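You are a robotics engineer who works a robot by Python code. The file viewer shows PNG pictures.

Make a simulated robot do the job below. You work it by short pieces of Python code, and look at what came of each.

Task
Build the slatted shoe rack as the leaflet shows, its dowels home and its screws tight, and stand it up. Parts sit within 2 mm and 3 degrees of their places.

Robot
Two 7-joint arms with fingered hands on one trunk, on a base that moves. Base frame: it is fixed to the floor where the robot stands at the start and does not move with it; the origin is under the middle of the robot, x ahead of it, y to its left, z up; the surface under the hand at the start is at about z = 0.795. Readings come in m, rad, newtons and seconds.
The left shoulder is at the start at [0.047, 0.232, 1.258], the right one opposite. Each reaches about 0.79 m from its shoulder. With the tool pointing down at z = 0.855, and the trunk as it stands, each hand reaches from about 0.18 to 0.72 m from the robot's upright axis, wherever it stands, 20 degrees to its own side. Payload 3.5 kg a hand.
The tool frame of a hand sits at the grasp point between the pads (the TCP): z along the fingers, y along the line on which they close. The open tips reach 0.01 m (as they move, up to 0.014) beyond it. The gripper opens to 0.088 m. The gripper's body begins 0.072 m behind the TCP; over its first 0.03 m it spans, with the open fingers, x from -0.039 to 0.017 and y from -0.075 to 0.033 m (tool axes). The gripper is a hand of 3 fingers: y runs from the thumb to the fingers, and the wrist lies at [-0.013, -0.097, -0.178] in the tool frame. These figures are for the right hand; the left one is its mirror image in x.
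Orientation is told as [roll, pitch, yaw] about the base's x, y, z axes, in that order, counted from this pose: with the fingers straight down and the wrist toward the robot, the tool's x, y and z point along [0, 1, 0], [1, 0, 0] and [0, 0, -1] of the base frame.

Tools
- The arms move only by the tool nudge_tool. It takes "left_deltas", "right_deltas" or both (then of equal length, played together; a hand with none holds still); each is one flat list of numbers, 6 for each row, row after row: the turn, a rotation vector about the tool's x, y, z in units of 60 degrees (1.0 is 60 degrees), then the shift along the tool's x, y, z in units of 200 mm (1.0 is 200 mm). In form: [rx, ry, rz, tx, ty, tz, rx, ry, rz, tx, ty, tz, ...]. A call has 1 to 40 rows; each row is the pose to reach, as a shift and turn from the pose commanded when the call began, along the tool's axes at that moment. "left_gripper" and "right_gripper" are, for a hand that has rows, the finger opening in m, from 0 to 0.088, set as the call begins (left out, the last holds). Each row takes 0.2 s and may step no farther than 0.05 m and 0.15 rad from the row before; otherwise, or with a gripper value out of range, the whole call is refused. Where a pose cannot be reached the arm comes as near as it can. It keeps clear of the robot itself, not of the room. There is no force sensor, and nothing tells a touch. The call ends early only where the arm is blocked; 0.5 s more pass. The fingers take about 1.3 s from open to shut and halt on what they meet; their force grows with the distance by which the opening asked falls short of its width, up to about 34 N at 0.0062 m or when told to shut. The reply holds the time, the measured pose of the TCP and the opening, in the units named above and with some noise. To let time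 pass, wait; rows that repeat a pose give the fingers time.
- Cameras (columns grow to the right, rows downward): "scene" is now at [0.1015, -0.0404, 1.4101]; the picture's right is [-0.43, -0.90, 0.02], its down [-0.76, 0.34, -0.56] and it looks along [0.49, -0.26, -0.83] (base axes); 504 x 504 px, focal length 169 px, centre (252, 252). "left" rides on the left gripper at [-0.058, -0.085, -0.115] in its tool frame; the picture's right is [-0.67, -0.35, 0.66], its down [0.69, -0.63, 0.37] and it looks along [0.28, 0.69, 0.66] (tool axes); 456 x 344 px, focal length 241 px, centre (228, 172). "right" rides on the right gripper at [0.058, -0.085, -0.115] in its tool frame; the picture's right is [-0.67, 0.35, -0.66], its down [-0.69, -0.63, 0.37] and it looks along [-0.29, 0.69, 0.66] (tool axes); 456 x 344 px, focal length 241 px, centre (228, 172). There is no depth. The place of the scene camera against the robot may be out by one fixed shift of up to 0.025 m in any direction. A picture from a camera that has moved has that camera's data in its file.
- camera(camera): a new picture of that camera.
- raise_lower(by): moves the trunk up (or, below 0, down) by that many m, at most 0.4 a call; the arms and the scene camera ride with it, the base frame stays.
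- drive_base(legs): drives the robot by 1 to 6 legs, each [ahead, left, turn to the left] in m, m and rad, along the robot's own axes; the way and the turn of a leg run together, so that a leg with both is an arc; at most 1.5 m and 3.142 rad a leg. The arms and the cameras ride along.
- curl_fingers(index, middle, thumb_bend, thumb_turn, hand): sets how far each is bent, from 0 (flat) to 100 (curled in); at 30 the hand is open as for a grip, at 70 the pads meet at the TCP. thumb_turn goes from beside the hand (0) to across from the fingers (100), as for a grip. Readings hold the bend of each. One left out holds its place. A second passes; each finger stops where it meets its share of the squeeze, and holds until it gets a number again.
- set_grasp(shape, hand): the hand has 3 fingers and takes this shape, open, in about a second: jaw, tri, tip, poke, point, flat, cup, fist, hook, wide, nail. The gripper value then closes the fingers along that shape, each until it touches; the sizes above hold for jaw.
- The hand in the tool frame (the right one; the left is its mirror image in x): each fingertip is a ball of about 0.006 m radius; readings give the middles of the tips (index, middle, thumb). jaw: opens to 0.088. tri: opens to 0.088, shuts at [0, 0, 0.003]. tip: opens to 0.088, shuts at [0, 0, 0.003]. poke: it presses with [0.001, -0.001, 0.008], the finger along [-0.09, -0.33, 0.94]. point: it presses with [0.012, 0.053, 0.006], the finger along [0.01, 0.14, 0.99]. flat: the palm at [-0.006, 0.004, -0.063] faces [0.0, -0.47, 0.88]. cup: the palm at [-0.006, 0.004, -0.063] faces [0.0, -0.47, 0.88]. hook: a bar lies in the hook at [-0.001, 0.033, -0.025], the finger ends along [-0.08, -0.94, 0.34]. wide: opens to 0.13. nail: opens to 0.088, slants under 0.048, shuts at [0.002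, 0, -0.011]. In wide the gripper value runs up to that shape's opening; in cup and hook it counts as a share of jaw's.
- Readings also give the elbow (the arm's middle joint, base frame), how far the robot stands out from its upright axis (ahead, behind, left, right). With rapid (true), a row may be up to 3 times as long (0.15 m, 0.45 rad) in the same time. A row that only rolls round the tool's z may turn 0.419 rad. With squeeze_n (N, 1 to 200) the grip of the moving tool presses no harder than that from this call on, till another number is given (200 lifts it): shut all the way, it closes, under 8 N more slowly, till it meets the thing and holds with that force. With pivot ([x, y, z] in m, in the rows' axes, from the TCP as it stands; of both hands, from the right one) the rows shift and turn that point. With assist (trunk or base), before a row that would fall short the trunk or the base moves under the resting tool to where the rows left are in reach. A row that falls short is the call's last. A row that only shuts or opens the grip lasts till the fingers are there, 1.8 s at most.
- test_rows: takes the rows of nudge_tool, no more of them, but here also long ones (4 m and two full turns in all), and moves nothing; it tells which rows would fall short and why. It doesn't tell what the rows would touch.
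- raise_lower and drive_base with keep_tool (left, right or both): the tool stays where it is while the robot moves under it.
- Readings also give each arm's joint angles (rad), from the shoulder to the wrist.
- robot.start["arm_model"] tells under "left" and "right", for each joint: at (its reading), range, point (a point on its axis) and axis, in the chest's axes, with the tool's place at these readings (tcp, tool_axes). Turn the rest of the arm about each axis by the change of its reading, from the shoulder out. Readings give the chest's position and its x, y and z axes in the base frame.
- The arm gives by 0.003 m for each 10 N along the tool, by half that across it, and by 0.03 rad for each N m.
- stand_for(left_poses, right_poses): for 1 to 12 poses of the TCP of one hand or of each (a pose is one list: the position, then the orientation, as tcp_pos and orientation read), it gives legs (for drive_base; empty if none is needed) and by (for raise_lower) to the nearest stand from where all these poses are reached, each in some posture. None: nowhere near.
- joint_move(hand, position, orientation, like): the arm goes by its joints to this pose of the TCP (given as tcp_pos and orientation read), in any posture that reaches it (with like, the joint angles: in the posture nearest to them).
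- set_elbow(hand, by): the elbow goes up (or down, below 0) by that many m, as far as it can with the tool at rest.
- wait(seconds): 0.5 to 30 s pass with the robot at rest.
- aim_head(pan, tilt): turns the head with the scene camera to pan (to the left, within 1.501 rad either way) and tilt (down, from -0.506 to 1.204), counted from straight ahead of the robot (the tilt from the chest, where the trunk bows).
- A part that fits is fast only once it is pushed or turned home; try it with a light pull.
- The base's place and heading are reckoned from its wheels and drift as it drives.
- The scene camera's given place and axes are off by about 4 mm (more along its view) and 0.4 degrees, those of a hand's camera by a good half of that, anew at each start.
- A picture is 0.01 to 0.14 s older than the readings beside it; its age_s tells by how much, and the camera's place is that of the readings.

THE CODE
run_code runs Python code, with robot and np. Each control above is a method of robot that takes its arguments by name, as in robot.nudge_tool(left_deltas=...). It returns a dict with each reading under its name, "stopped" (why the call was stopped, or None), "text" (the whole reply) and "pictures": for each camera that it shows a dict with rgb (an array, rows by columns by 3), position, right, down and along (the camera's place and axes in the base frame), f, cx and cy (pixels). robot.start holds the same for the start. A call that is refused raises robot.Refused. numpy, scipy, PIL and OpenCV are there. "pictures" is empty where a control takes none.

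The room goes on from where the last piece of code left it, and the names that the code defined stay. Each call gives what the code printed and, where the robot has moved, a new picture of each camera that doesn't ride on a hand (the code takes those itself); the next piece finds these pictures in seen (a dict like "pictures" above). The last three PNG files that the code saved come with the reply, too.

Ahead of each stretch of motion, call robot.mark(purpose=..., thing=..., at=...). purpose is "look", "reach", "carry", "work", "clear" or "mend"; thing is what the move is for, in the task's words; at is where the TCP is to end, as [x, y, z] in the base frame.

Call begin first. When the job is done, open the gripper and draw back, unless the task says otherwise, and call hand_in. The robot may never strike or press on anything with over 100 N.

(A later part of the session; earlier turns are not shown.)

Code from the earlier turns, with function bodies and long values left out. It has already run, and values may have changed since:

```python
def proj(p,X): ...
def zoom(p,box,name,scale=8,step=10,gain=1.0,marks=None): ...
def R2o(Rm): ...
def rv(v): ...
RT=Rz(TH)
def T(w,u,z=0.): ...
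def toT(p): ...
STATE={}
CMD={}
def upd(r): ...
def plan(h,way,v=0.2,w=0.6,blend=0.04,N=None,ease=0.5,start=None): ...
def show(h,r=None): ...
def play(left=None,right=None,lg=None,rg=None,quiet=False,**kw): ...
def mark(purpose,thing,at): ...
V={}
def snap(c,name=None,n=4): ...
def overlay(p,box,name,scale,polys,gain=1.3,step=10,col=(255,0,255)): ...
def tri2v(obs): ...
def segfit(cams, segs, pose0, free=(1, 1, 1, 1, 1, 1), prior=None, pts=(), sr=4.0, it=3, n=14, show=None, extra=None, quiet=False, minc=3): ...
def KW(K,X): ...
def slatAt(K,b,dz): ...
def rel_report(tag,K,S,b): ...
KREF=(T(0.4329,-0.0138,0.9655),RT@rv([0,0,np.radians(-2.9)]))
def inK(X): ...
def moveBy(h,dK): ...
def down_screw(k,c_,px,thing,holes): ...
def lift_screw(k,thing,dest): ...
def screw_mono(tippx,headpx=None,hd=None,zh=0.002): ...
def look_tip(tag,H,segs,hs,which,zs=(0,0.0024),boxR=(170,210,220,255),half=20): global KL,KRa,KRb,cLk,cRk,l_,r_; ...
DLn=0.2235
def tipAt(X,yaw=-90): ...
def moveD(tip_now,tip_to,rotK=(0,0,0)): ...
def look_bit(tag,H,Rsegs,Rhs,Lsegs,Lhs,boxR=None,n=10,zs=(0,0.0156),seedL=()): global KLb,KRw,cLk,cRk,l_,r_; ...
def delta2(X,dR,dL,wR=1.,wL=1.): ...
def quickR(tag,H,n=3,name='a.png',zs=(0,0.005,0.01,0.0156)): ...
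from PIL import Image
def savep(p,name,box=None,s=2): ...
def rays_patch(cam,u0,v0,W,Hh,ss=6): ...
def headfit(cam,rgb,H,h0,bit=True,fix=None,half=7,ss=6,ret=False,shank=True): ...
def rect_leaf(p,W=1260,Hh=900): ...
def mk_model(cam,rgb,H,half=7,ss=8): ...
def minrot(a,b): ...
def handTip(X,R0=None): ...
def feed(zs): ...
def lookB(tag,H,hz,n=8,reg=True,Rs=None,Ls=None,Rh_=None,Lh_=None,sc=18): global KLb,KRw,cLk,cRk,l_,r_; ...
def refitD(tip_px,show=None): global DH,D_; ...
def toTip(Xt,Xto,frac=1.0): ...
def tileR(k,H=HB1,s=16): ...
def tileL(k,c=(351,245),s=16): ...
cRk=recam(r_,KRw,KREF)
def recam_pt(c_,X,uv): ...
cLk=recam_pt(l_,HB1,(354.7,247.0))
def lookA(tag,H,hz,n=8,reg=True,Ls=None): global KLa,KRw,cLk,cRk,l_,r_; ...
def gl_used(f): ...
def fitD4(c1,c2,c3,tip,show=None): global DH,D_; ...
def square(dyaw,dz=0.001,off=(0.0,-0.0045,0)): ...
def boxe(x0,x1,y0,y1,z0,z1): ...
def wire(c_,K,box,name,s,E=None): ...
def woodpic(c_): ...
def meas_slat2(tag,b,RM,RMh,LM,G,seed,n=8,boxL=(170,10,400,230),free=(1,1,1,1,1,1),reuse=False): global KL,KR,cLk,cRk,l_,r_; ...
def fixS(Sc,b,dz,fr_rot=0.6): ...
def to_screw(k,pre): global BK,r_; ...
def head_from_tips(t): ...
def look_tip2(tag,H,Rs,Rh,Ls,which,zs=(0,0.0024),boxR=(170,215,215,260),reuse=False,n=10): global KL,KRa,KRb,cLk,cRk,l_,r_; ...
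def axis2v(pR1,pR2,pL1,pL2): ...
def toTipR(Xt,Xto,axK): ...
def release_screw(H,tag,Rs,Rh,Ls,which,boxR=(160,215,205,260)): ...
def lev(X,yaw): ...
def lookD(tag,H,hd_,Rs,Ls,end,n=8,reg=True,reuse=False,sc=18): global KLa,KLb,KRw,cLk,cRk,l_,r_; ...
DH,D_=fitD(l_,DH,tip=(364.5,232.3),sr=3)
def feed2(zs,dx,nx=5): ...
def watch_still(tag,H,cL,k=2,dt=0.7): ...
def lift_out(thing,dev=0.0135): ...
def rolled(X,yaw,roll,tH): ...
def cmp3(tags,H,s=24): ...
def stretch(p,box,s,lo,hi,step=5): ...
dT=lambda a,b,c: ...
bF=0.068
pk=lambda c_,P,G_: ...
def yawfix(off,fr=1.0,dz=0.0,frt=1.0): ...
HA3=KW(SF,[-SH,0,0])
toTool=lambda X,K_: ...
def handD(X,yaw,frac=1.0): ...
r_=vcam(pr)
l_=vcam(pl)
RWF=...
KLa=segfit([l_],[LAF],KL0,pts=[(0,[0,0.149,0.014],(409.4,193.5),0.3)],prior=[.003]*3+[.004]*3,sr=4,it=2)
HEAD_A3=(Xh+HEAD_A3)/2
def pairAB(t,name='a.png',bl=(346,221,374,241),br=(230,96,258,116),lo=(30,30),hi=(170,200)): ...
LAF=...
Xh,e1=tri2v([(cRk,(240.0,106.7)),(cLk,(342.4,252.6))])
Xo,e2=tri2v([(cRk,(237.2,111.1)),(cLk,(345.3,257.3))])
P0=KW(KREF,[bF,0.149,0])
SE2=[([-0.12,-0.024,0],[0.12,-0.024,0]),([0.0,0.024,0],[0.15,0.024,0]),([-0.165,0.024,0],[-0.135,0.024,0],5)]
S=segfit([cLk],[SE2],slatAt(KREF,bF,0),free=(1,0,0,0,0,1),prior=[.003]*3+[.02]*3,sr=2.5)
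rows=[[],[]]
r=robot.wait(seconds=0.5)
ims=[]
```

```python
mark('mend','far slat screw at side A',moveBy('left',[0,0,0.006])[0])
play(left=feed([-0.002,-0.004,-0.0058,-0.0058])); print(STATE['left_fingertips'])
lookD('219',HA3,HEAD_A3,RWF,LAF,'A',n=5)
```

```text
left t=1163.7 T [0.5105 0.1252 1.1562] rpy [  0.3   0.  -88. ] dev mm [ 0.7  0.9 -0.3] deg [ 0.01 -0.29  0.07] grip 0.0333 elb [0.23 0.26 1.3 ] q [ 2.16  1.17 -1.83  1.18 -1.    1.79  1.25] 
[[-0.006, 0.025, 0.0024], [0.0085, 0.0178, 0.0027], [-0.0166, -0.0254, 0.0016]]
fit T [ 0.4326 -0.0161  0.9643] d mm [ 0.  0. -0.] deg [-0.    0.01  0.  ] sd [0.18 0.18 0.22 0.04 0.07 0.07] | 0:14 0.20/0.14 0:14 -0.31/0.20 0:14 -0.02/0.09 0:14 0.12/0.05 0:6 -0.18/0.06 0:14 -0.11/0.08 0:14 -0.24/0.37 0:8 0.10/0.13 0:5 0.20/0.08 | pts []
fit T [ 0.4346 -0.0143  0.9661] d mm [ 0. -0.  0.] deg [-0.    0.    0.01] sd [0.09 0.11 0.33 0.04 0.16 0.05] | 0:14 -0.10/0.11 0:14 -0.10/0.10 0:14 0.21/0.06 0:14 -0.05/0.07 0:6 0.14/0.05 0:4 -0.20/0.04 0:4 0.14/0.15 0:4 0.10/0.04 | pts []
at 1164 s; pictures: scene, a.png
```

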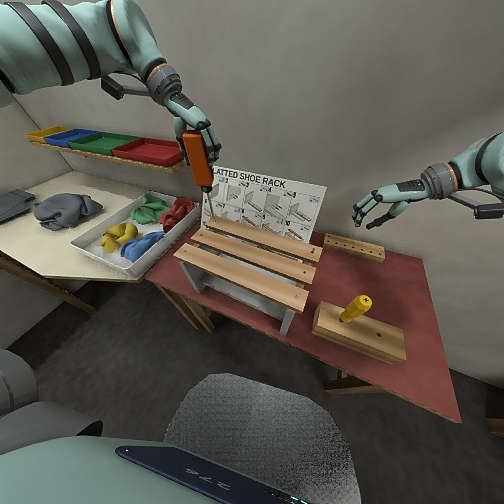

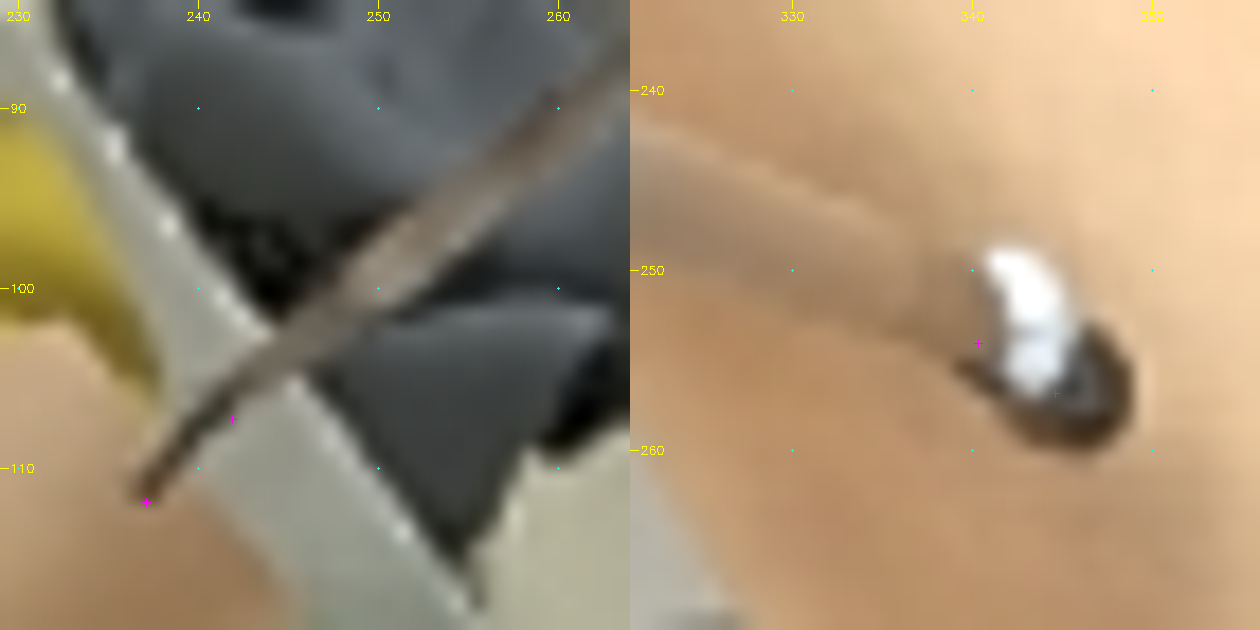

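```python
lookD('219b',HA3,HEAD_A3,RWF,LAF,'A',n=12)
pairAB('219b',bl=(328,243,356,263),br=(229,99,257,119),lo=(40,40),hi=(210,210))
S=segfit([cLk],[SE2],slatAt(KREF,bF,0),free=(1,0,0,0,0,1),prior=[.003]*3+[.02]*3,sr=2.5); rel_report('far',KREF,S,bF)
SE3=[([-0.15,-0.024,0],[0.13,-0.024,0]),([-0.12,0.024,0],[0.15,0.024,0]),([0.17,-0.02,0],[0.17,0.02,0],8)]
S=segfit([cRk],[SE3],slatAt(KREF,bF,0),free=(1,1,0,0,0,1),prior=[.003]*3+[.02]*3,sr=2.5); rel_report('far R',KREF,S,bF)
for z in (0.014,0.024,0.026): print(z,proj(cLk,KW(KREF,[bF,0.149,z])).round(1),proj(cRk,KW(KREF,[bF,0.149,z])).round(1))
```

```text
fit T [ 0.4326 -0.0161  0.9642] d mm [-0. -0. -0.] deg [ 0. -0.  0.] sd [0.18 0.18 0.22 0.04 0.07 0.07] | 0:14 0.19/0.13 0:14 -0.30/0.19 0:14 0.00/0.10 0:14 0.09/0.06 0:6 -0.21/0.05 0:14 -0.10/0.07 0:14 -0.25/0.37 0:8 0.10/0.12 0:5 0.20/0.08 | pts []
fit T [ 0.4346 -0.0143  0.9661] d mm [-0. -0.  0.] deg [ 0.    0.01 -0.  ] sd [0.09 0.11 0.33 0.04 0.17 0.05] | 0:14 -0.15/0.12 0:14 -0.10/0.12 0:14 0.20/0.06 0:14 -0.05/0.06 0:6 0.13/0.05 0:4 -0.20/0.04 0:4 0.15/0.15 0:4 0.10/0.04 | pts []
fit T [ 0.5    -0.0172  0.9795] d mm [-0.8  0.   0. ] deg [0.   0.   0.05] sd [0.1  0.06] | 0:14 0.19/0.59 0:14 -0.10/0.47 0:5 -0.21/0.42 | pts []
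far A hole off (w,u,z) mm [-0.9  -0.04  0.  ] B [-0.65 -0.04  0.  ] roll deg 0.00
fit T [ 0.4994 -0.0164  0.9795] d mm [-1.4  0.8  0. ] deg [ 0.    0.   -0.09] sd [0.13 0.28 0.07] | 0:14 -0.00/0.11 0:14 0.05/0.32 0:8 0.01/0.52 | pts []
far R A hole off (w,u,z) mm [-1.21  0.74  0.  ] B [-1.66  0.74  0.  ] roll deg 0.00
0.014 [344.3 257.2] [237.3 112.1]
0.024 [341.1 256. ] [240.8 109.1]
0.026 [340.4 255.8] [241.5 108.5]
at 1164 s; pictures: a.png
```

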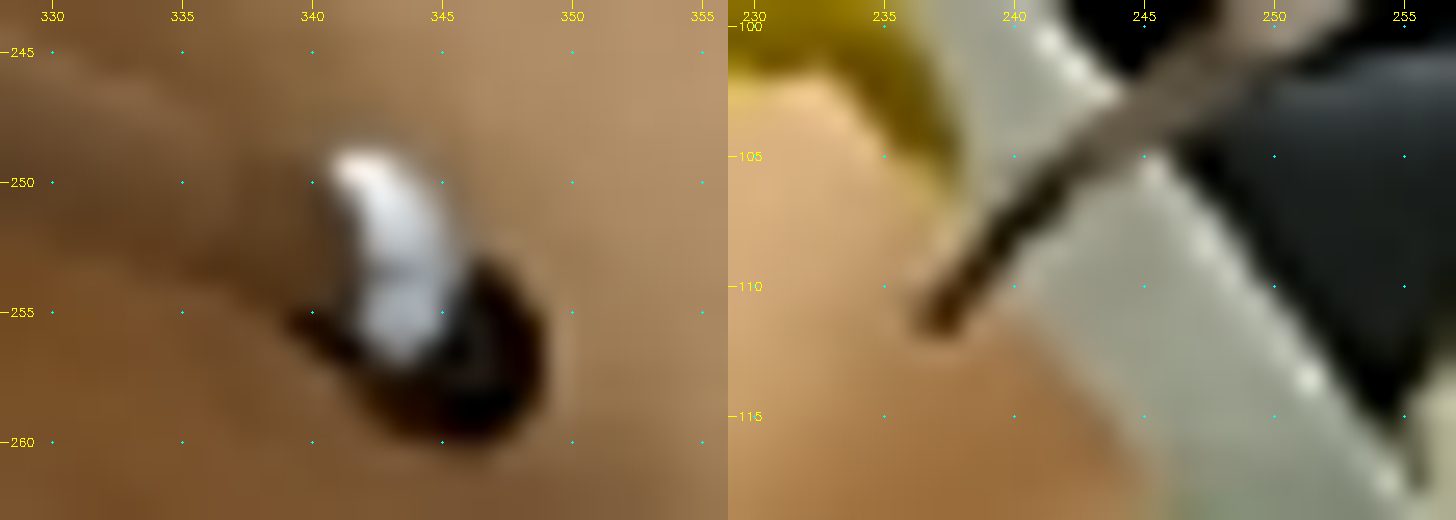

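```python
zoom(l_,(230,190,360,280),'a.png',scale=10,gain=1.9)
zoom(r_,(225,0,365,120),'b.png',scale=8,gain=1.2)
```

```text
at 1164 s; pictures: a.png, b.png
```

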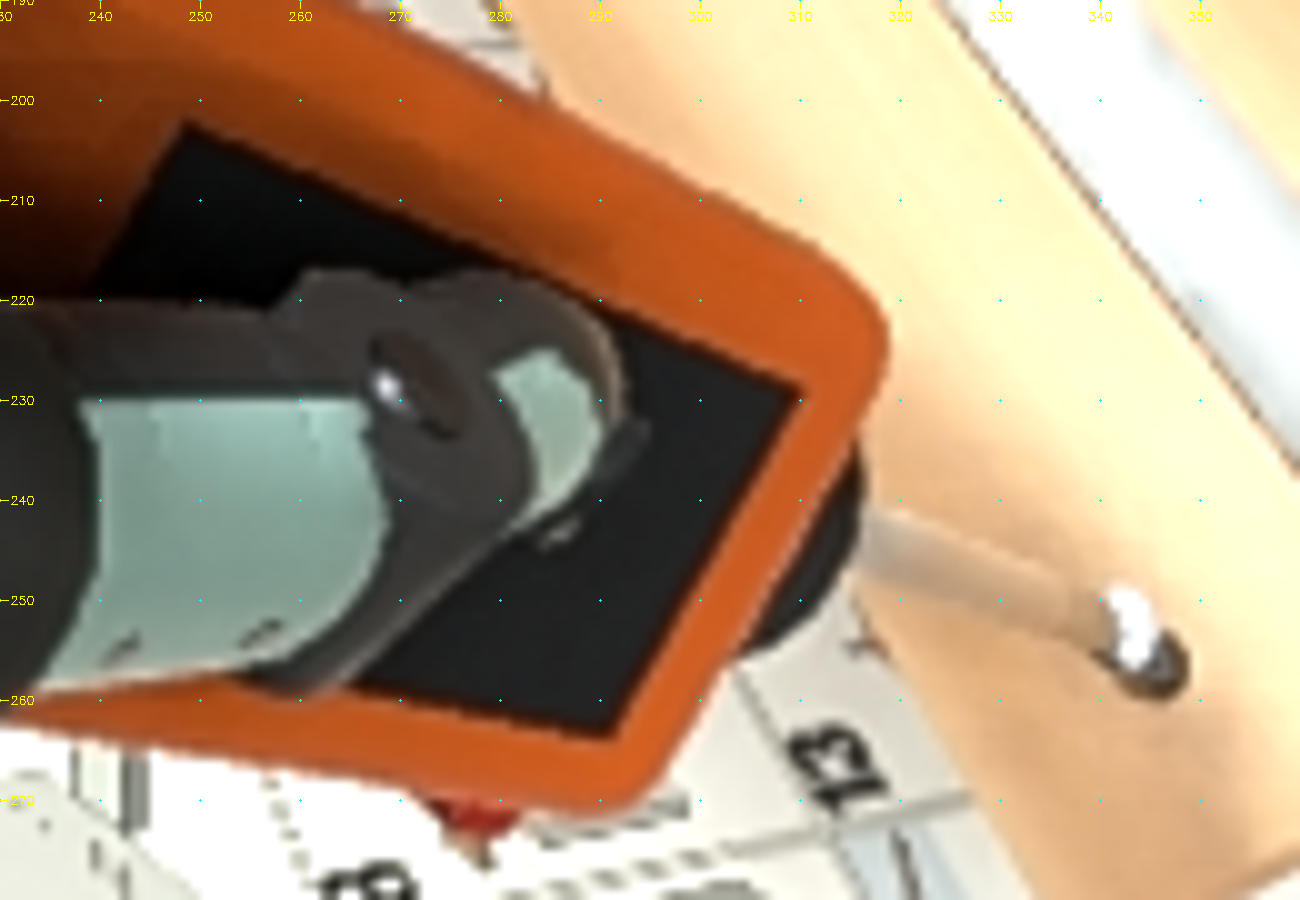

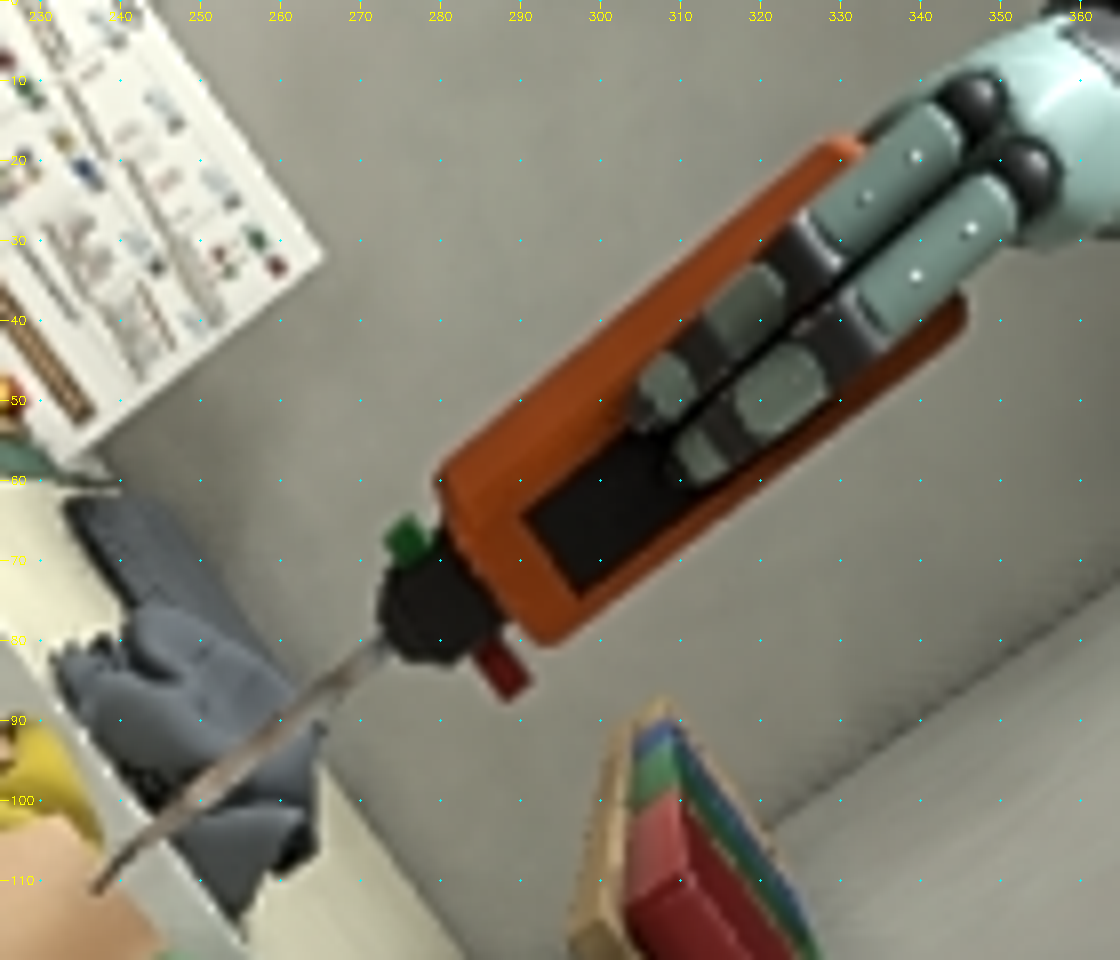

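```python
DHs=DH; DH=(np.array([-0.003,-0.004,-0.053]),np.array([[1,0,0],[0,-1,0],[0,0,-1.]])@rv([0,0,0.45]) if False else DH[1])
try:
    fitD4((248.5,202.2),(310.0,229.2),(291.2,263.7),(341.8,253.0),show=((200,150,400,320),'b.png',5))
except Exception as ex: print(ex)
Dk=(KREF[0]+KREF[1]@KLa[1].T@(D_[0]-KLa[0]),KREF[1]@KLa[1].T@D_[1]); print('axis K',KREF[1].T@Dk[1][:,2],'tip K',(KREF[1].T@(Dk[0]-Dk[1][:,2]*DLn-P0))*1e3)
print(proj(cRk,[Dk[0]-Dk[1][:,2]*z for z in (0,0.12,0.15,DLn)]))
Xa,e_=tri2v([(cRk,(273.3,80.2)),(cLk,(316.2,244.3))]); print(e_)
ax=axis2v((243.5,104.3),(272.5,80.8),(336,251.0),(318,244.8))
```

```text
fit T [0.5099 0.1299 1.2132] d mm [-0.5 -0.1  0.3] deg [ 0.07 -0.26 -0.51] sd [0.25 0.43 0.53 0.13 0.11 0.24] | 0:4 0.04/0.04 0:6 -0.03/0.08 0:10 -0.04/0.17 1:10 0.17/0.97 | pts [[-0.0, 0.1]]
top in tool [-0.0002 -0.0046 -0.057 ] axis in tool [-0.017  0.002  1.   ] twist 21.3 axis T [0.012 0.003 1.   ] tip T [0.5072 0.1293 0.9897] px [341.8 253.1]
axis K [0.0147 0.0021 0.9999] tip K [-2.2211 -2.1729 23.5928]
[[339.5036  26.6869]
 [280.524   75.0729]
 [267.8796  85.4461]
 [239.7472 108.5255]]
[[-0.9, -0.7], [-2.3, 1.6]]
axis K [0.022 0.006 1.   ] plane angle sin 0.59
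at 1164 s; pictures: b.png
```

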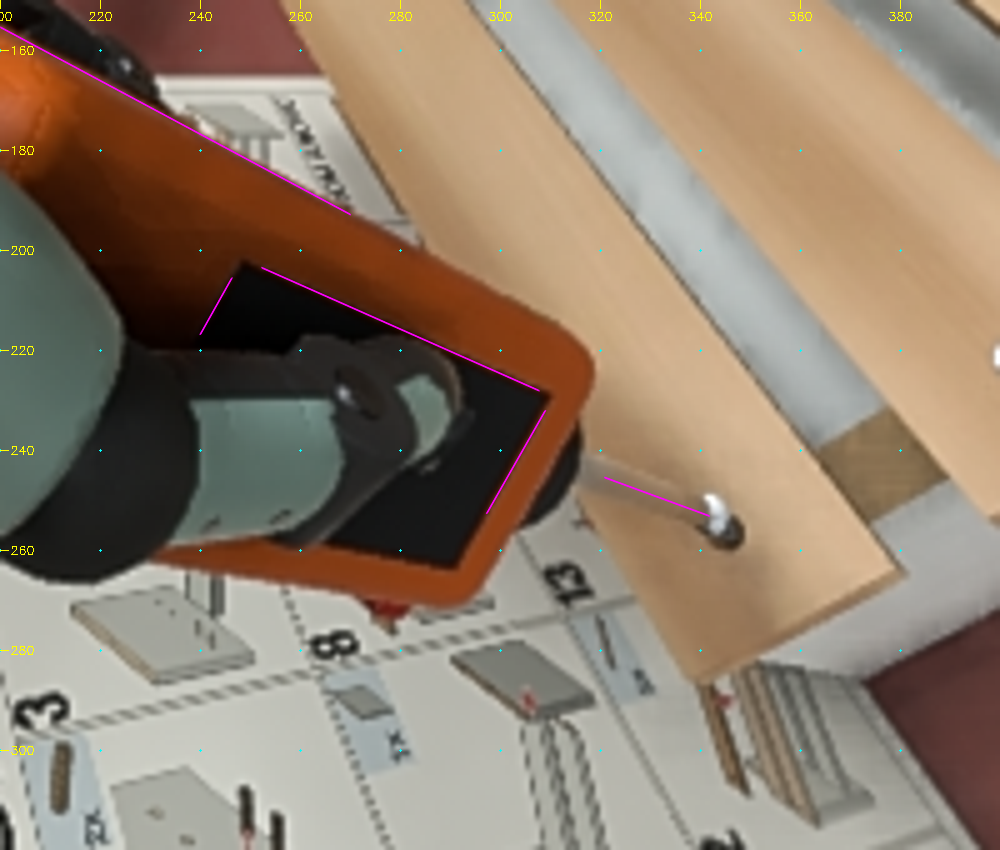

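```python
tipW=Dk[0]-Dk[1][:,2]*DLn; dXY=KREF[1]@np.array([0.0033,0.0023,-0.0006])
tg=toTip(tipW,tipW+dXY,frac=1); print(toT(tg[0]-CMD['left'][0]+T(0,0,0))*1e3,np.degrees(R2o(RT.T@tg[1])))
play(left=plan('left',[tg],N=5)); print(STATE['left_fingertips'])
lookD('220',HA3,HEAD_A3,RWF,LAF,'A',n=8)
pairAB('220',bl=(328,243,356,263),br=(229,99,257,119),lo=(40,40),hi=(210,210))
S=segfit([cLk],[SE2],slatAt(KREF,bF,0),free=(1,0,0,0,0,1),prior=[.003]*3+[.02]*3,sr=2.5); rel_report('far',KREF,S,bF)
for z in (0.014,0.024,0.026): print(z,proj(cLk,KW(KREF,[bF,0.149,z])).round(1),proj(cRk,KW(KREF,[bF,0.149,z])).round(1))
```

```text
[ 1.3864  1.6698 -0.5819] [  0.6983   0.1337 -88.0329]
left t=1165.0 T [0.5113 0.1253 1.1561] rpy [  0.6  -0.1 -88. ] dev mm [ 0.2 -0.7  0.2] deg [-0.25  0.06  0.07] grip 0.0333 elb [0.23 0.26 1.3 ] q [ 2.16  1.17 -1.83  1.18 -1.    1.79  1.25] 
[[-0.0065, 0.0231, 0.0042], [0.0085, 0.0178, 0.0027], [-0.0166, -0.0254, 0.0016]]
fit T [ 0.4326 -0.0159  0.9641] d mm [ 0. -0.  0.] deg [ 0.   -0.01 -0.01] sd [0.18 0.19 0.23 0.04 0.07 0.07] | 0:14 0.21/0.14 0:14 -0.28/0.20 0:14 -0.04/0.10 0:14 0.09/0.06 0:6 -0.15/0.05 0:14 -0.11/0.08 0:14 -0.30/0.41 0:8 0.13/0.10 0:5 0.12/0.11 | pts []
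fit T [ 0.4337 -0.0157  0.9662] d mm [-0.  0.  0.] deg [-0.01  0.01  0.  ] sd [0.09 0.12 0.33 0.04 0.17 0.05] | 0:14 -0.20/0.14 0:14 -0.10/0.12 0:14 0.20/0.05 0:14 -0.00/0.05 0:6 0.15/0.07 0:4 -0.22/0.05 0:4 0.17/0.08 0:4 0.08/0.08 | pts []
fit T [ 0.5004 -0.0172  0.9795] d mm [-0.5  0.   0. ] deg [0.   0.   0.04] sd [0.1  0.05] | 0:14 0.05/0.70 0:14 -0.00/0.49 0:5 0.00/0.43 | pts []
far A hole off (w,u,z) mm [-0.56 -0.02  0.  ] B [-0.35 -0.02  0.  ] roll deg 0.00
0.014 [345.8 254.9] [237.3 112.1]
0.024 [342.6 253.6] [240.8 109.1]
0.026 [341.9 253.3] [241.5 108.5]
at 1165 s; pictures: scene, a.png
```

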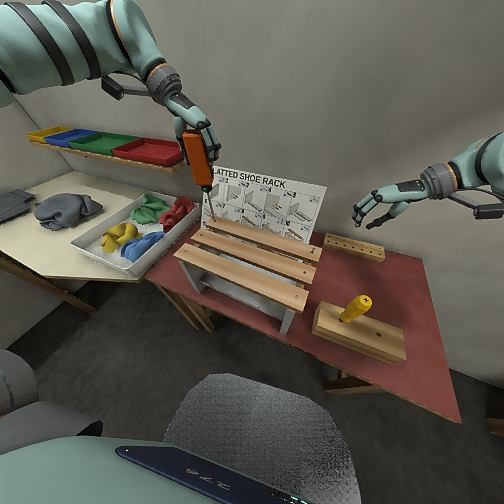

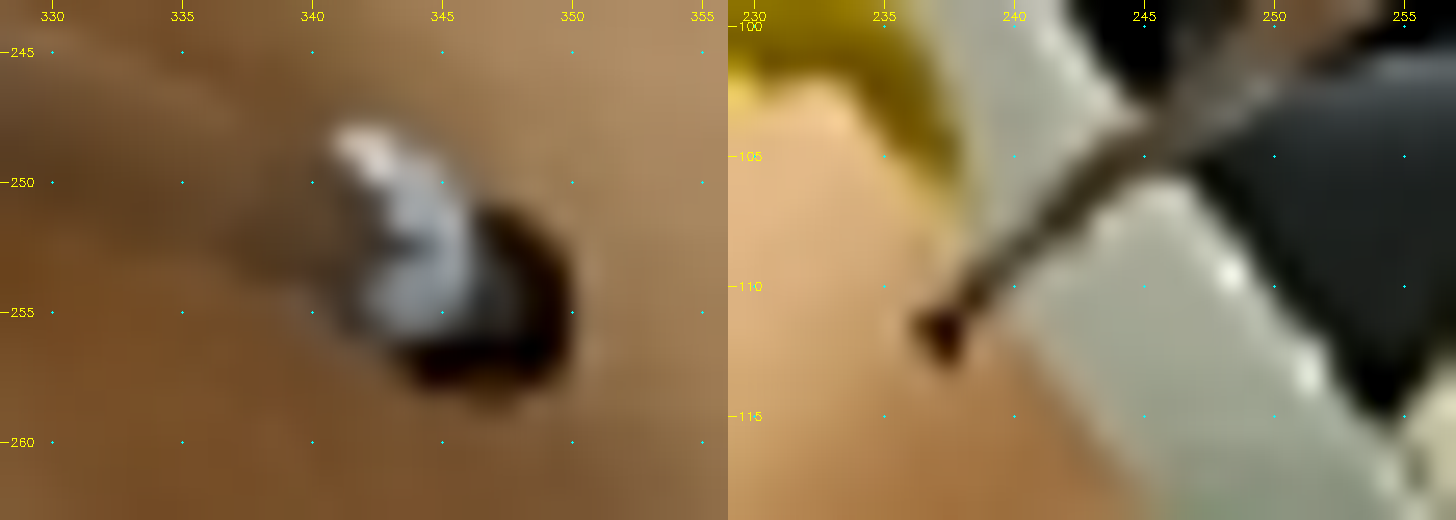

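```python
p_,R_=CMD['left']; tip0=tipW+dXY; 
base=toTip(tip0,tip0+KREF[1]@np.array([0.0012,0.0009,0]),frac=0); 
M=minrot(np.array([0,0,-1.]),KREF[1]@np.array([0.004,0.0,-1.])); base=(base[0]-KREF[1]@np.array([0.0007,0,0]),M@base[1])
zs=[0,0.002,0.004,0.0058,0.0066]+[0.0066+0.0003*i for i in range(1,8)]
mark('work','far slat screw at side A',base[0]-[0,0,zs[-1]])
play(left=[(base[0]-[0,0,z],base[1]) for z in zs],squeeze_n=19); print(STATE['left_fingertips'])
lookD('221',HA3,HEAD_A3,RWF,LAF,'A',n=2)
pairAB('221',bl=(328,243,356,263),br=(229,99,257,119),lo=(40,40),hi=(210,210))
for z in (0.014,0.02,0.024): print(z,proj(cLk,KW(KREF,[bF,0.149,z])).round(1),proj(cRk,KW(KREF,[bF,0.149,z])).round(1))
```

```text
left t=1167.5 T [0.5108 0.1259 1.1536] rpy [  1.3  -0.1 -87.9] dev mm [-0.9 -0.9  6.4] deg [-0.16 -0.34  0.12] grip 0.0319 elb [0.23 0.26 1.3 ] q [ 2.15  1.18 -1.82  1.19 -0.99  1.77  1.25] 
[[-0.0037, 0.0227, 0.005], [0.01, 0.0171, 0.0022], [-0.0169, -0.0236, 0.0004]]
fit T [ 0.4323 -0.0158  0.9664] d mm [ 0. -0.  0.] deg [ 0.01 -0.   -0.01] sd [0.18 0.19 0.22 0.04 0.07 0.07] | 0:14 0.20/0.12 0:14 -0.35/0.21 0:14 -0.01/0.09 0:14 0.10/0.03 0:6 -0.15/0.05 0:14 -0.10/0.07 0:14 -0.30/0.40 0:8 0.11/0.06 0:5 0.11/0.07 | pts []
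fit T [ 0.4334 -0.0146  0.9679] d mm [-0.  0.  0.] deg [ 0.   -0.01 -0.01] sd [0.09 0.11 0.32 0.04 0.16 0.05] | 0:14 -0.20/0.13 0:14 -0.05/0.12 0:14 0.20/0.05 0:14 -0.05/0.06 0:6 0.10/0.05 0:4 -0.19/0.04 0:4 0.11/0.04 0:4 0.11/0.07 | pts []
0.014 [345.6 253.9] [237.5 112.2]
0.02 [343.6 253.2] [239.6 110.5]
0.024 [342.3 252.7] [241.  109.3]
at 1169 s; pictures: scene, a.png
```

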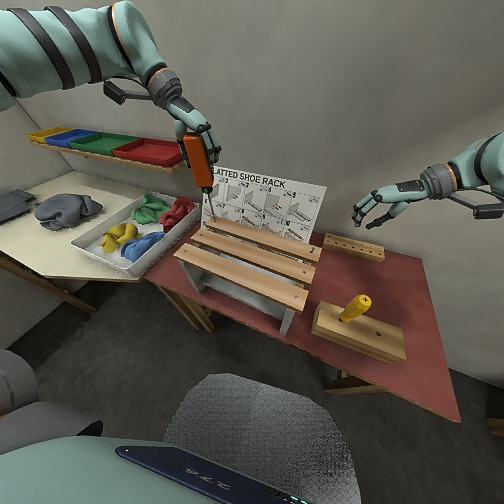

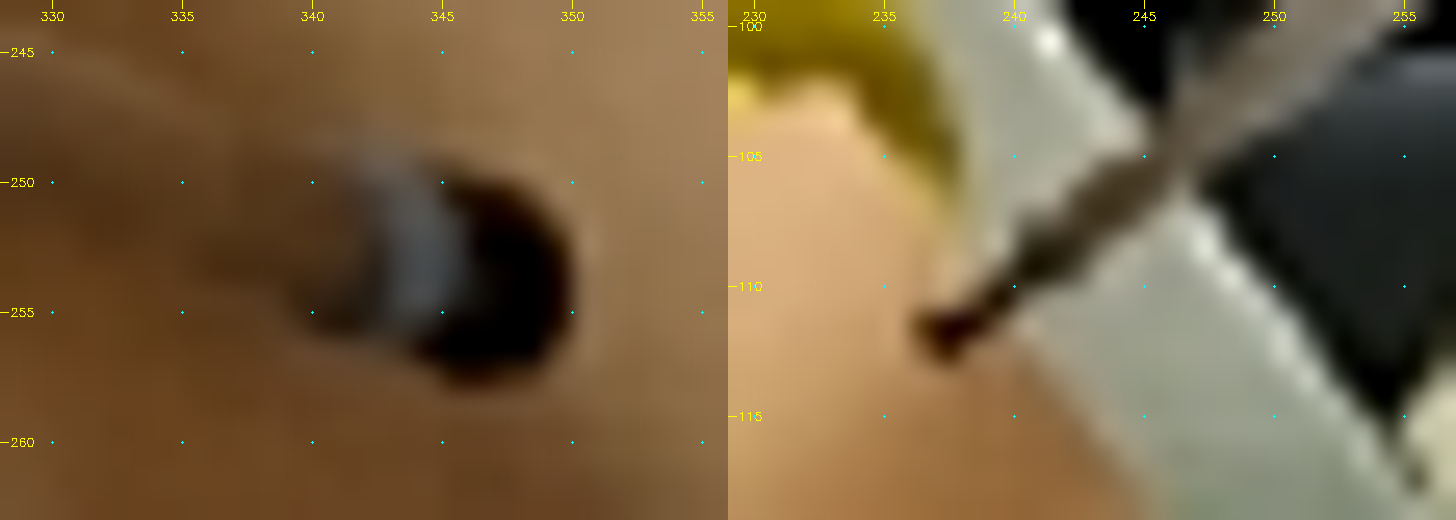

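```python
zs=[0.0006,0.0014,0.0022]+[0.0022+0.00022*i for i in range(1,20)]
play(left=feed2(zs,0.0015,nx=12),squeeze_n=21); print(STATE['left_fingertips'])
lookD('222',HA3,HEAD_A3,RWF,LAF,'A',n=2)
pairAB('222',bl=(331,241,359,261),br=(229,99,257,119),lo=(30,40),hi=(180,210))
for z in (0.014,0.018,0.02): print(z,proj(cLk,KW(KREF,[bF,0.149,z])).round(1),proj(cRk,KW(KREF,[bF,0.149,z])).round(1))
```

```text
left t=1176.8 T [0.5124 0.126  1.1477] rpy [  1.1  -0.1 -87.6] dev mm [-0.7 -0.9  6.9] deg [-0.22 -0.17  0.41] grip 0.0314 elb [0.23 0.26 1.3 ] q [ 2.14  1.18 -1.82  1.19 -0.99  1.75  1.26] 
[[-0.0054, 0.0249, 0.0046], [0.0086, 0.0174, 0.0015], [-0.0179, -0.0241, 0.0018]]
fit T [ 0.4322 -0.0157  0.9663] d mm [ 0. -0.  0.] deg [-0.    0.01  0.01] sd [0.18 0.18 0.22 0.04 0.07 0.07] | 0:14 0.20/0.14 0:14 -0.15/0.24 0:14 -0.00/0.09 0:14 0.10/0.06 0:6 -0.14/0.05 0:14 -0.10/0.07 0:14 -0.20/0.39 0:8 0.10/0.10 0:5 0.10/0.04 | pts []
fit T [ 0.4336 -0.0144  0.9673] d mm [ 0. -0. -0.] deg [-0.01 -0.01  0.02] sd [0.09 0.11 0.32 0.04 0.16 0.05] | 0:14 -0.20/0.08 0:14 -0.09/0.08 0:14 0.20/0.04 0:14 -0.00/0.06 0:6 0.15/0.05 0:4 -0.18/0.09 0:4 0.11/0.07 0:4 0.12/0.04 | pts []
0.014 [345.2 252.3] [237.4 112.3]
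0.018 [343.8 251.8] [238.8 111.1]
0.02 [343.2 251.6] [239.5 110.5]
at 1179 s; pictures: scene, a.png
```

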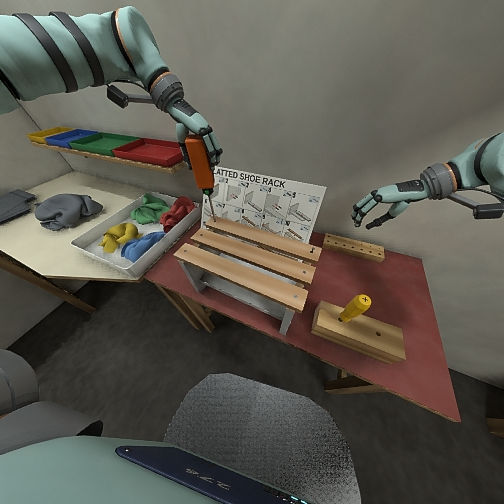

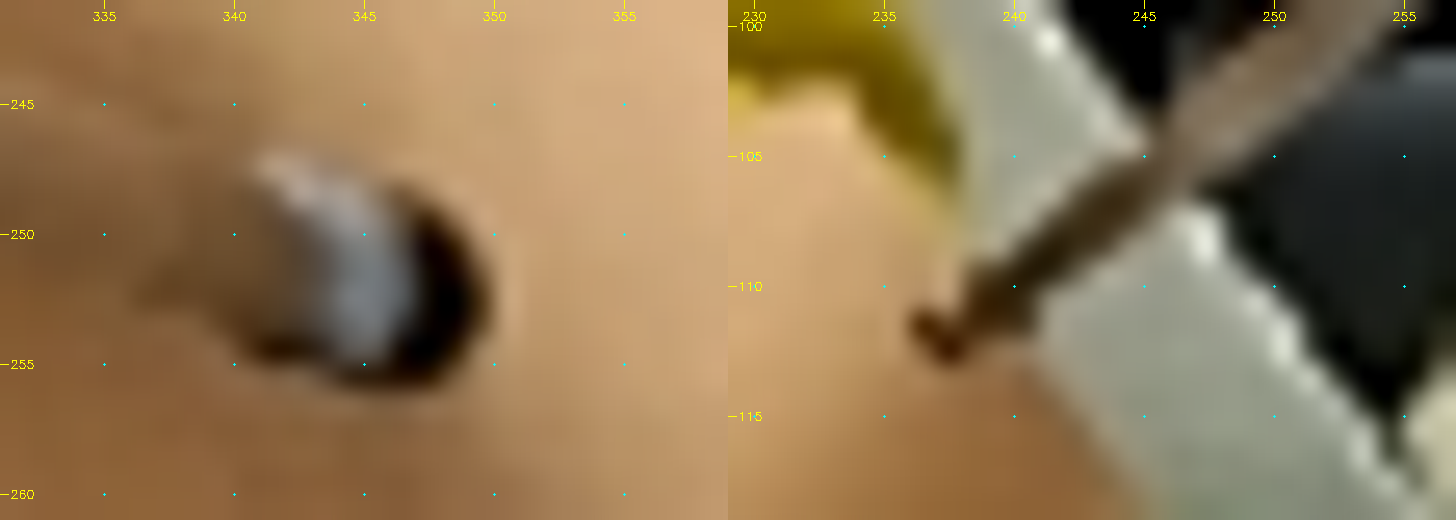

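```python
zs=[0.0006,0.0013,0.002]+[0.002+0.00038*i for i in range(1,29)]
play(left=feed2(zs,0.002,nx=12),squeeze_n=23); print(STATE['left_fingertips'])
watch_still('223',HA3,(346,250))
```

```text
left t=1187.0 T [0.5148 0.1248 1.1394] rpy [  1.1   0.3 -87.5] dev mm [-0.4 -2.2 11.2] deg [ 0.18 -0.21  0.58] grip 0.0315 elb [0.23 0.26 1.29] q [ 2.12  1.17 -1.82  1.2  -0.99  1.72  1.27] 
[[-0.0054, 0.0249, 0.0046], [0.0092, 0.0181, 0.0023], [-0.0173, -0.0238, 0.0005]]
left t=1189.5 T [0.5152 0.1246 1.139 ] rpy [  1.1   0.1 -87.2] dev mm [ 0.  -2.4 10.8] deg [-0.05 -0.22  0.81] grip 0.0318 elb [0.23 0.26 1.29] q [ 2.12  1.17 -1.82  1.2  -0.98  1.72  1.27] 
left t=1190.6 T [0.5152 0.1246 1.1389] rpy [  1.4   0.1 -87.3] dev mm [ 0.  -2.4 10.7] deg [-0.04 -0.45  0.7 ] grip 0.032 elb [0.23 0.26 1.29] q [ 2.12  1.18 -1.82  1.2  -0.98  1.72  1.27]
at 1191 s; pictures: scene, a.png
```

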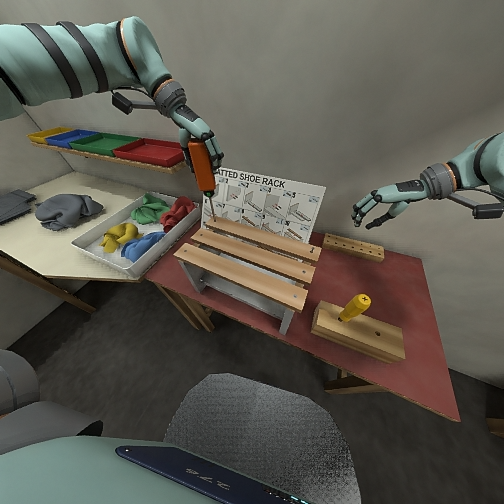

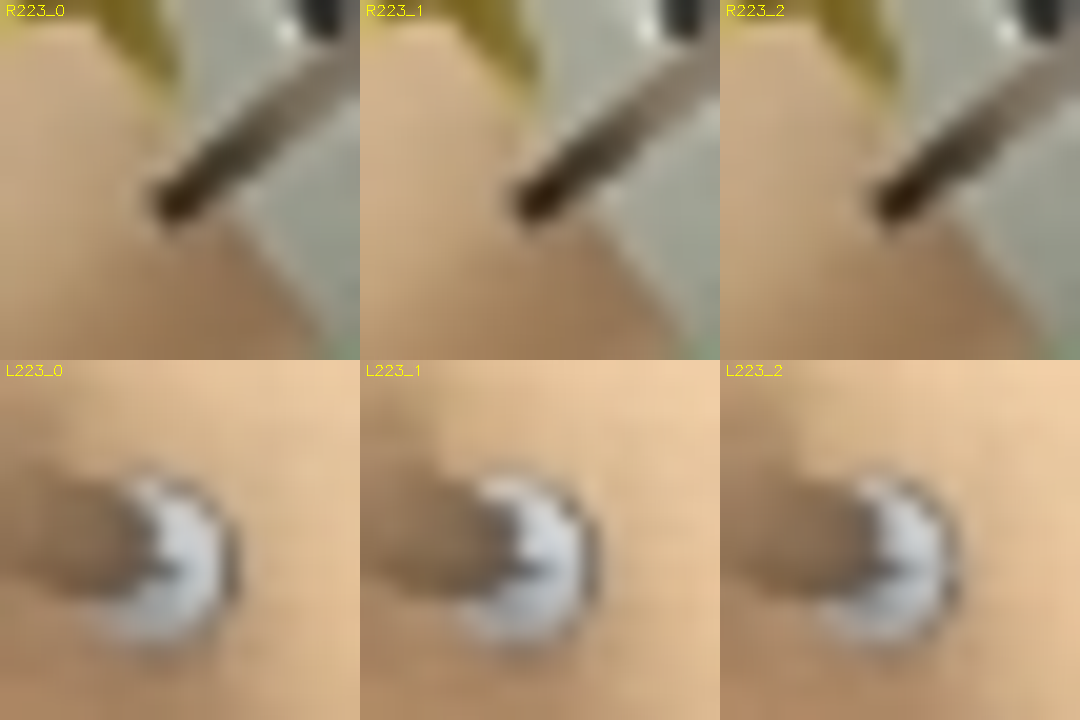

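```python
play(left=feed([0.001,0.002,0.003,0.0035,0.0037,0.0039,0.0039]),squeeze_n=23); print(STATE['left_fingertips'])
watch_still('224',HA3,(346,250))
```

```text
left t=1192.5 T [0.5154 0.1235 1.1387] rpy [  1.7   0.  -87.2] dev mm [ 0.2 -3.5 14.4] deg [-0.08 -0.74  0.87] grip 0.0317 elb [0.23 0.26 1.29] q [ 2.12  1.18 -1.82  1.21 -0.98  1.7   1.28] 
[[-0.0047, 0.024, 0.0042], [0.0097, 0.0191, 0.0027], [-0.0177, -0.0224, 0.0007]]
left t=1193.3 T [0.5156 0.1232 1.1383] rpy [  1.7   0.  -87.2] dev mm [ 0.4 -3.8 14. ] deg [-0.08 -0.74  0.87] grip 0.0317 elb [0.23 0.26 1.29] q [ 2.12  1.18 -1.81  1.21 -0.98  1.7   1.28] 
left t=1194.1 T [0.5151 0.1227 1.138 ] rpy [  1.5   0.  -87.2] dev mm [-0.  -4.3 13.7] deg [-0.09 -0.62  0.81] grip 0.0317 elb [0.23 0.26 1.29] q [ 2.12  1.18 -1.81  1.21 -0.98  1.7   1.28]
at 1194 s; pictures: scene, a.png
```

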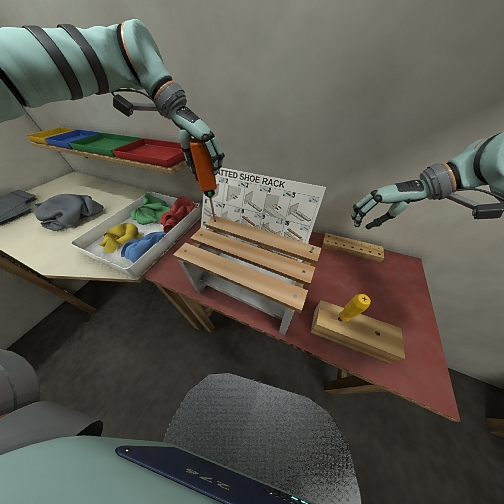

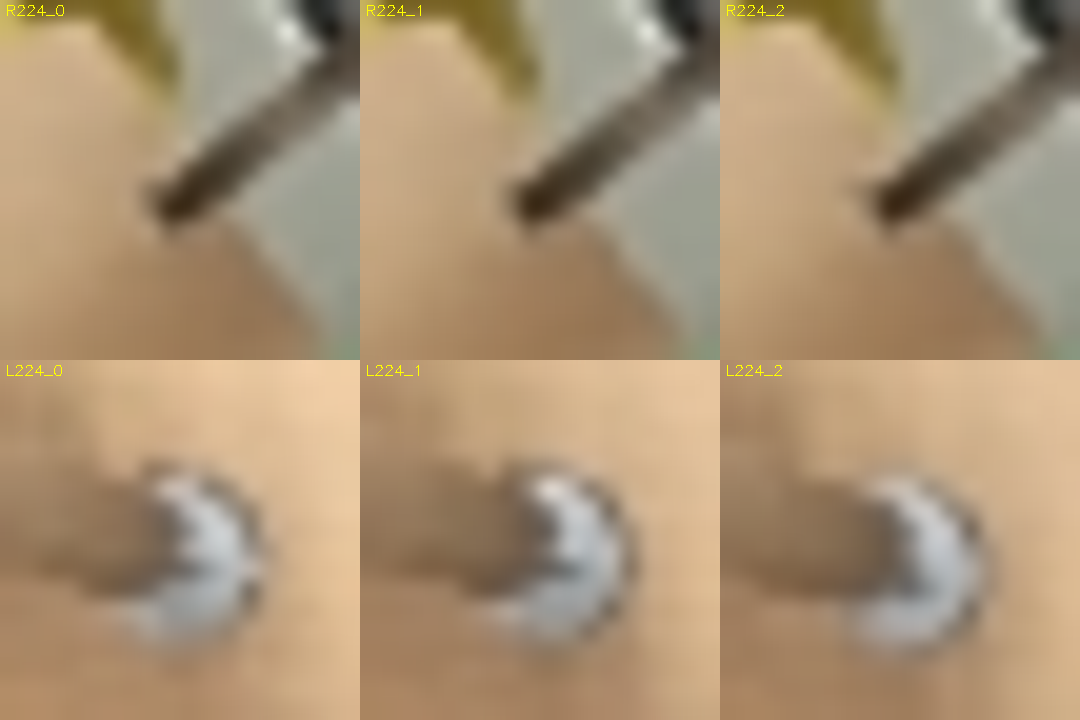

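```python
play(left=feed([0.0003,0.0006,0.0006]),squeeze_n=23)
watch_still('225',HA3,(346,250),k=2,dt=0.8); print(STATE['left_fingertips'])
ims=[stretch(V[k],(338,242,355,259),16,60,230,step=1000) for k in ('L223_2','L224_0','L224_2','L225_0','L225_1','L225_2')]
ims2=[stretch(V[k],(341,238,358,255),16,60,230,step=1000) for k in ('L186_0','L186_1','L186_2','L187_0','L187_1','L187_2')]
Image.fromarray(np.vstack([np.hstack(ims),np.hstack(ims2)])).save('b.png')
```

```text
left t=1195.2 T [0.5151 0.1237 1.1359] rpy [  1.7   0.1 -87.1] dev mm [-0.  -3.3 12.2] deg [ 0.03 -0.79  0.92] grip 0.0304 elb [0.23 0.26 1.29] q [ 2.12  1.18 -1.81  1.22 -0.98  1.7   1.28] 
left t=1196.9 T [0.5151 0.1238 1.1345] rpy [  1.5   0.2 -87.2] dev mm [-0.1 -3.2 10.8] deg [ 0.08 -0.62  0.87] grip 0.03 elb [0.23 0.26 1.29] q [ 2.11  1.18 -1.82  1.22 -0.98  1.7   1.28] 
left t=1197.8 T [0.515  0.1238 1.1343] rpy [  1.5   0.1 -87.2] dev mm [-0.2 -3.2 10.6] deg [-0.03 -0.56  0.81] grip 0.03 elb [0.23 0.26 1.29] q [ 2.11  1.18 -1.82  1.21 -0.98  1.7   1.28] 
[[-0.0074, 0.02, 0.0028], [0.0111, 0.0207, 0.0035], [-0.0175, -0.0178, 0.0008]]
at 1198 s; pictures: scene, a.png, b.png
```

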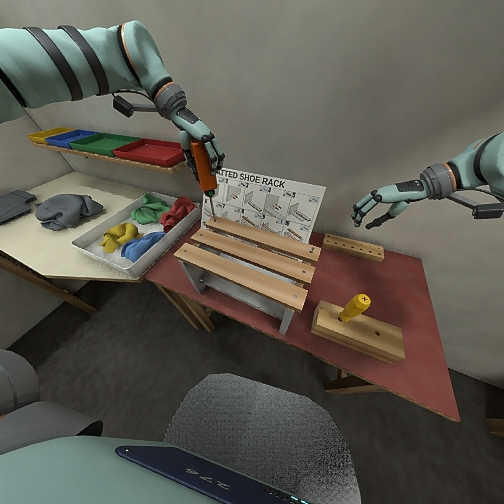

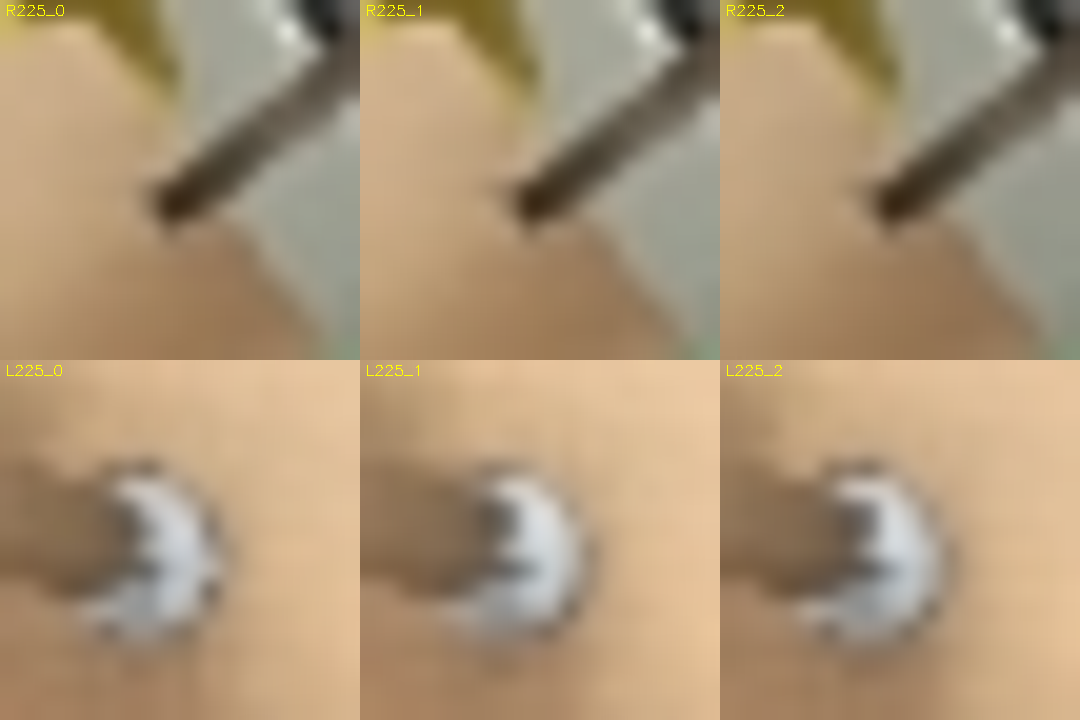

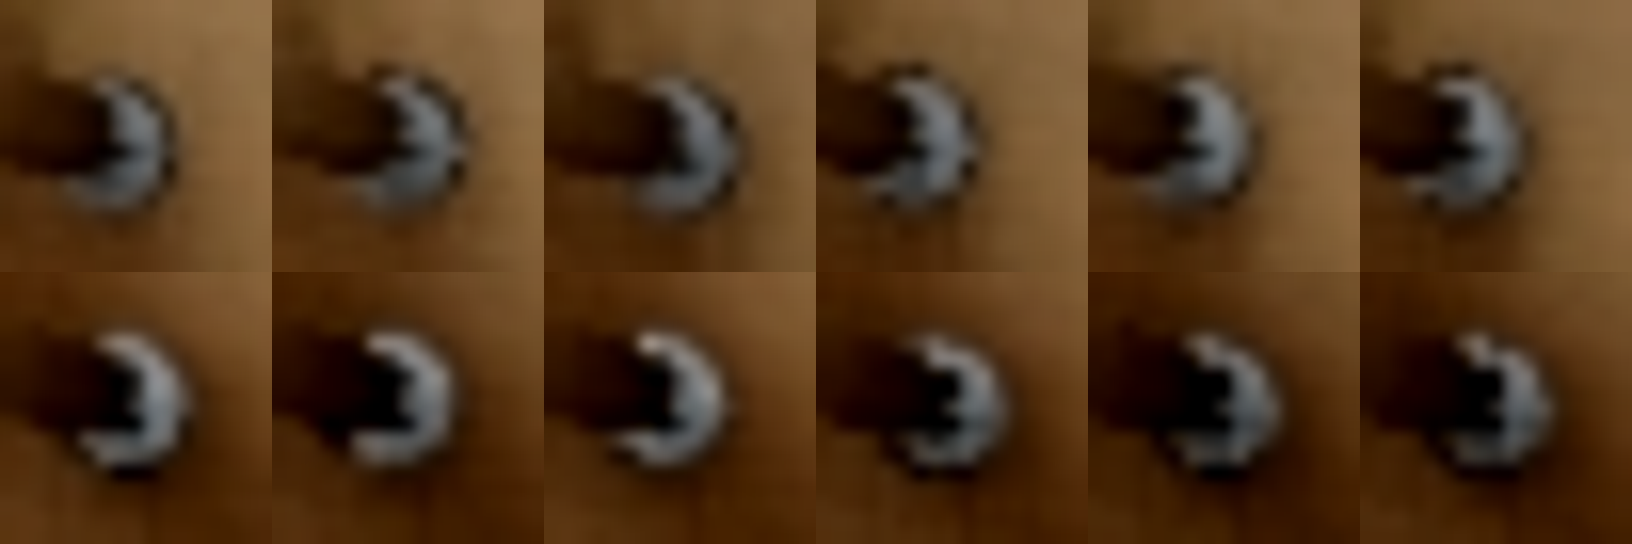

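```python
mark('clear','far slat screw at side A',moveBy('left',[0,0,0.0095])[0])
play(left=plan('left',[moveBy('left',[0,0,0.0095])],N=3,ease=0.)); print(STATE['left_fingertips'])
lookD('226',HA3,HEAD_A3,RWF,LAF,'A',n=6)
zoom(l_,(170,130,380,300),'a.png',scale=6,gain=1.7); zoom(r_,(225,0,375,120),'b.png',scale=8,gain=1.2)
```

```text
left t=1198.7 T [0.515  0.1261 1.137 ] rpy [  1.    0.1 -87.8] dev mm [-0.1 -0.9  3.8] deg [ 0.   -0.05  0.24] grip 0.0292 elb [0.23 0.26 1.29] q [ 2.12  1.18 -1.82  1.2  -0.99  1.73  1.26] 
[[-0.0075, 0.0208, 0.0024], [0.011, 0.0213, 0.0027], [-0.0166, -0.0186, 0.0003]]
fit T [ 0.4319 -0.0169  0.9656] d mm [ 0. -0.  0.] deg [ 0.  0. -0.] sd [0.18 0.19 0.22 0.04 0.07 0.07] | 0:14 0.20/0.15 0:14 -0.15/0.24 0:14 -0.01/0.10 0:14 0.10/0.04 0:6 -0.13/0.05 0:14 -0.09/0.07 0:14 -0.17/0.35 0:8 0.16/0.12 0:5 0.12/0.15 | pts []
fit T [ 0.4335 -0.0145  0.967 ] d mm [ 0.  0. -0.] deg [ 0.   -0.09 -0.01] sd [0.09 0.12 0.3  0.04 0.19 0.05] | 0:14 -0.10/0.07 0:14 -0.10/0.10 0:14 0.20/0.04 0:14 -0.09/0.05 0:6 0.16/0.05 0:4 -0.13/0.07 0:4 -0.07/0.41 0:4 0.27/0.04 | pts []
at 1199 s; pictures: scene, a.png, b.png
```

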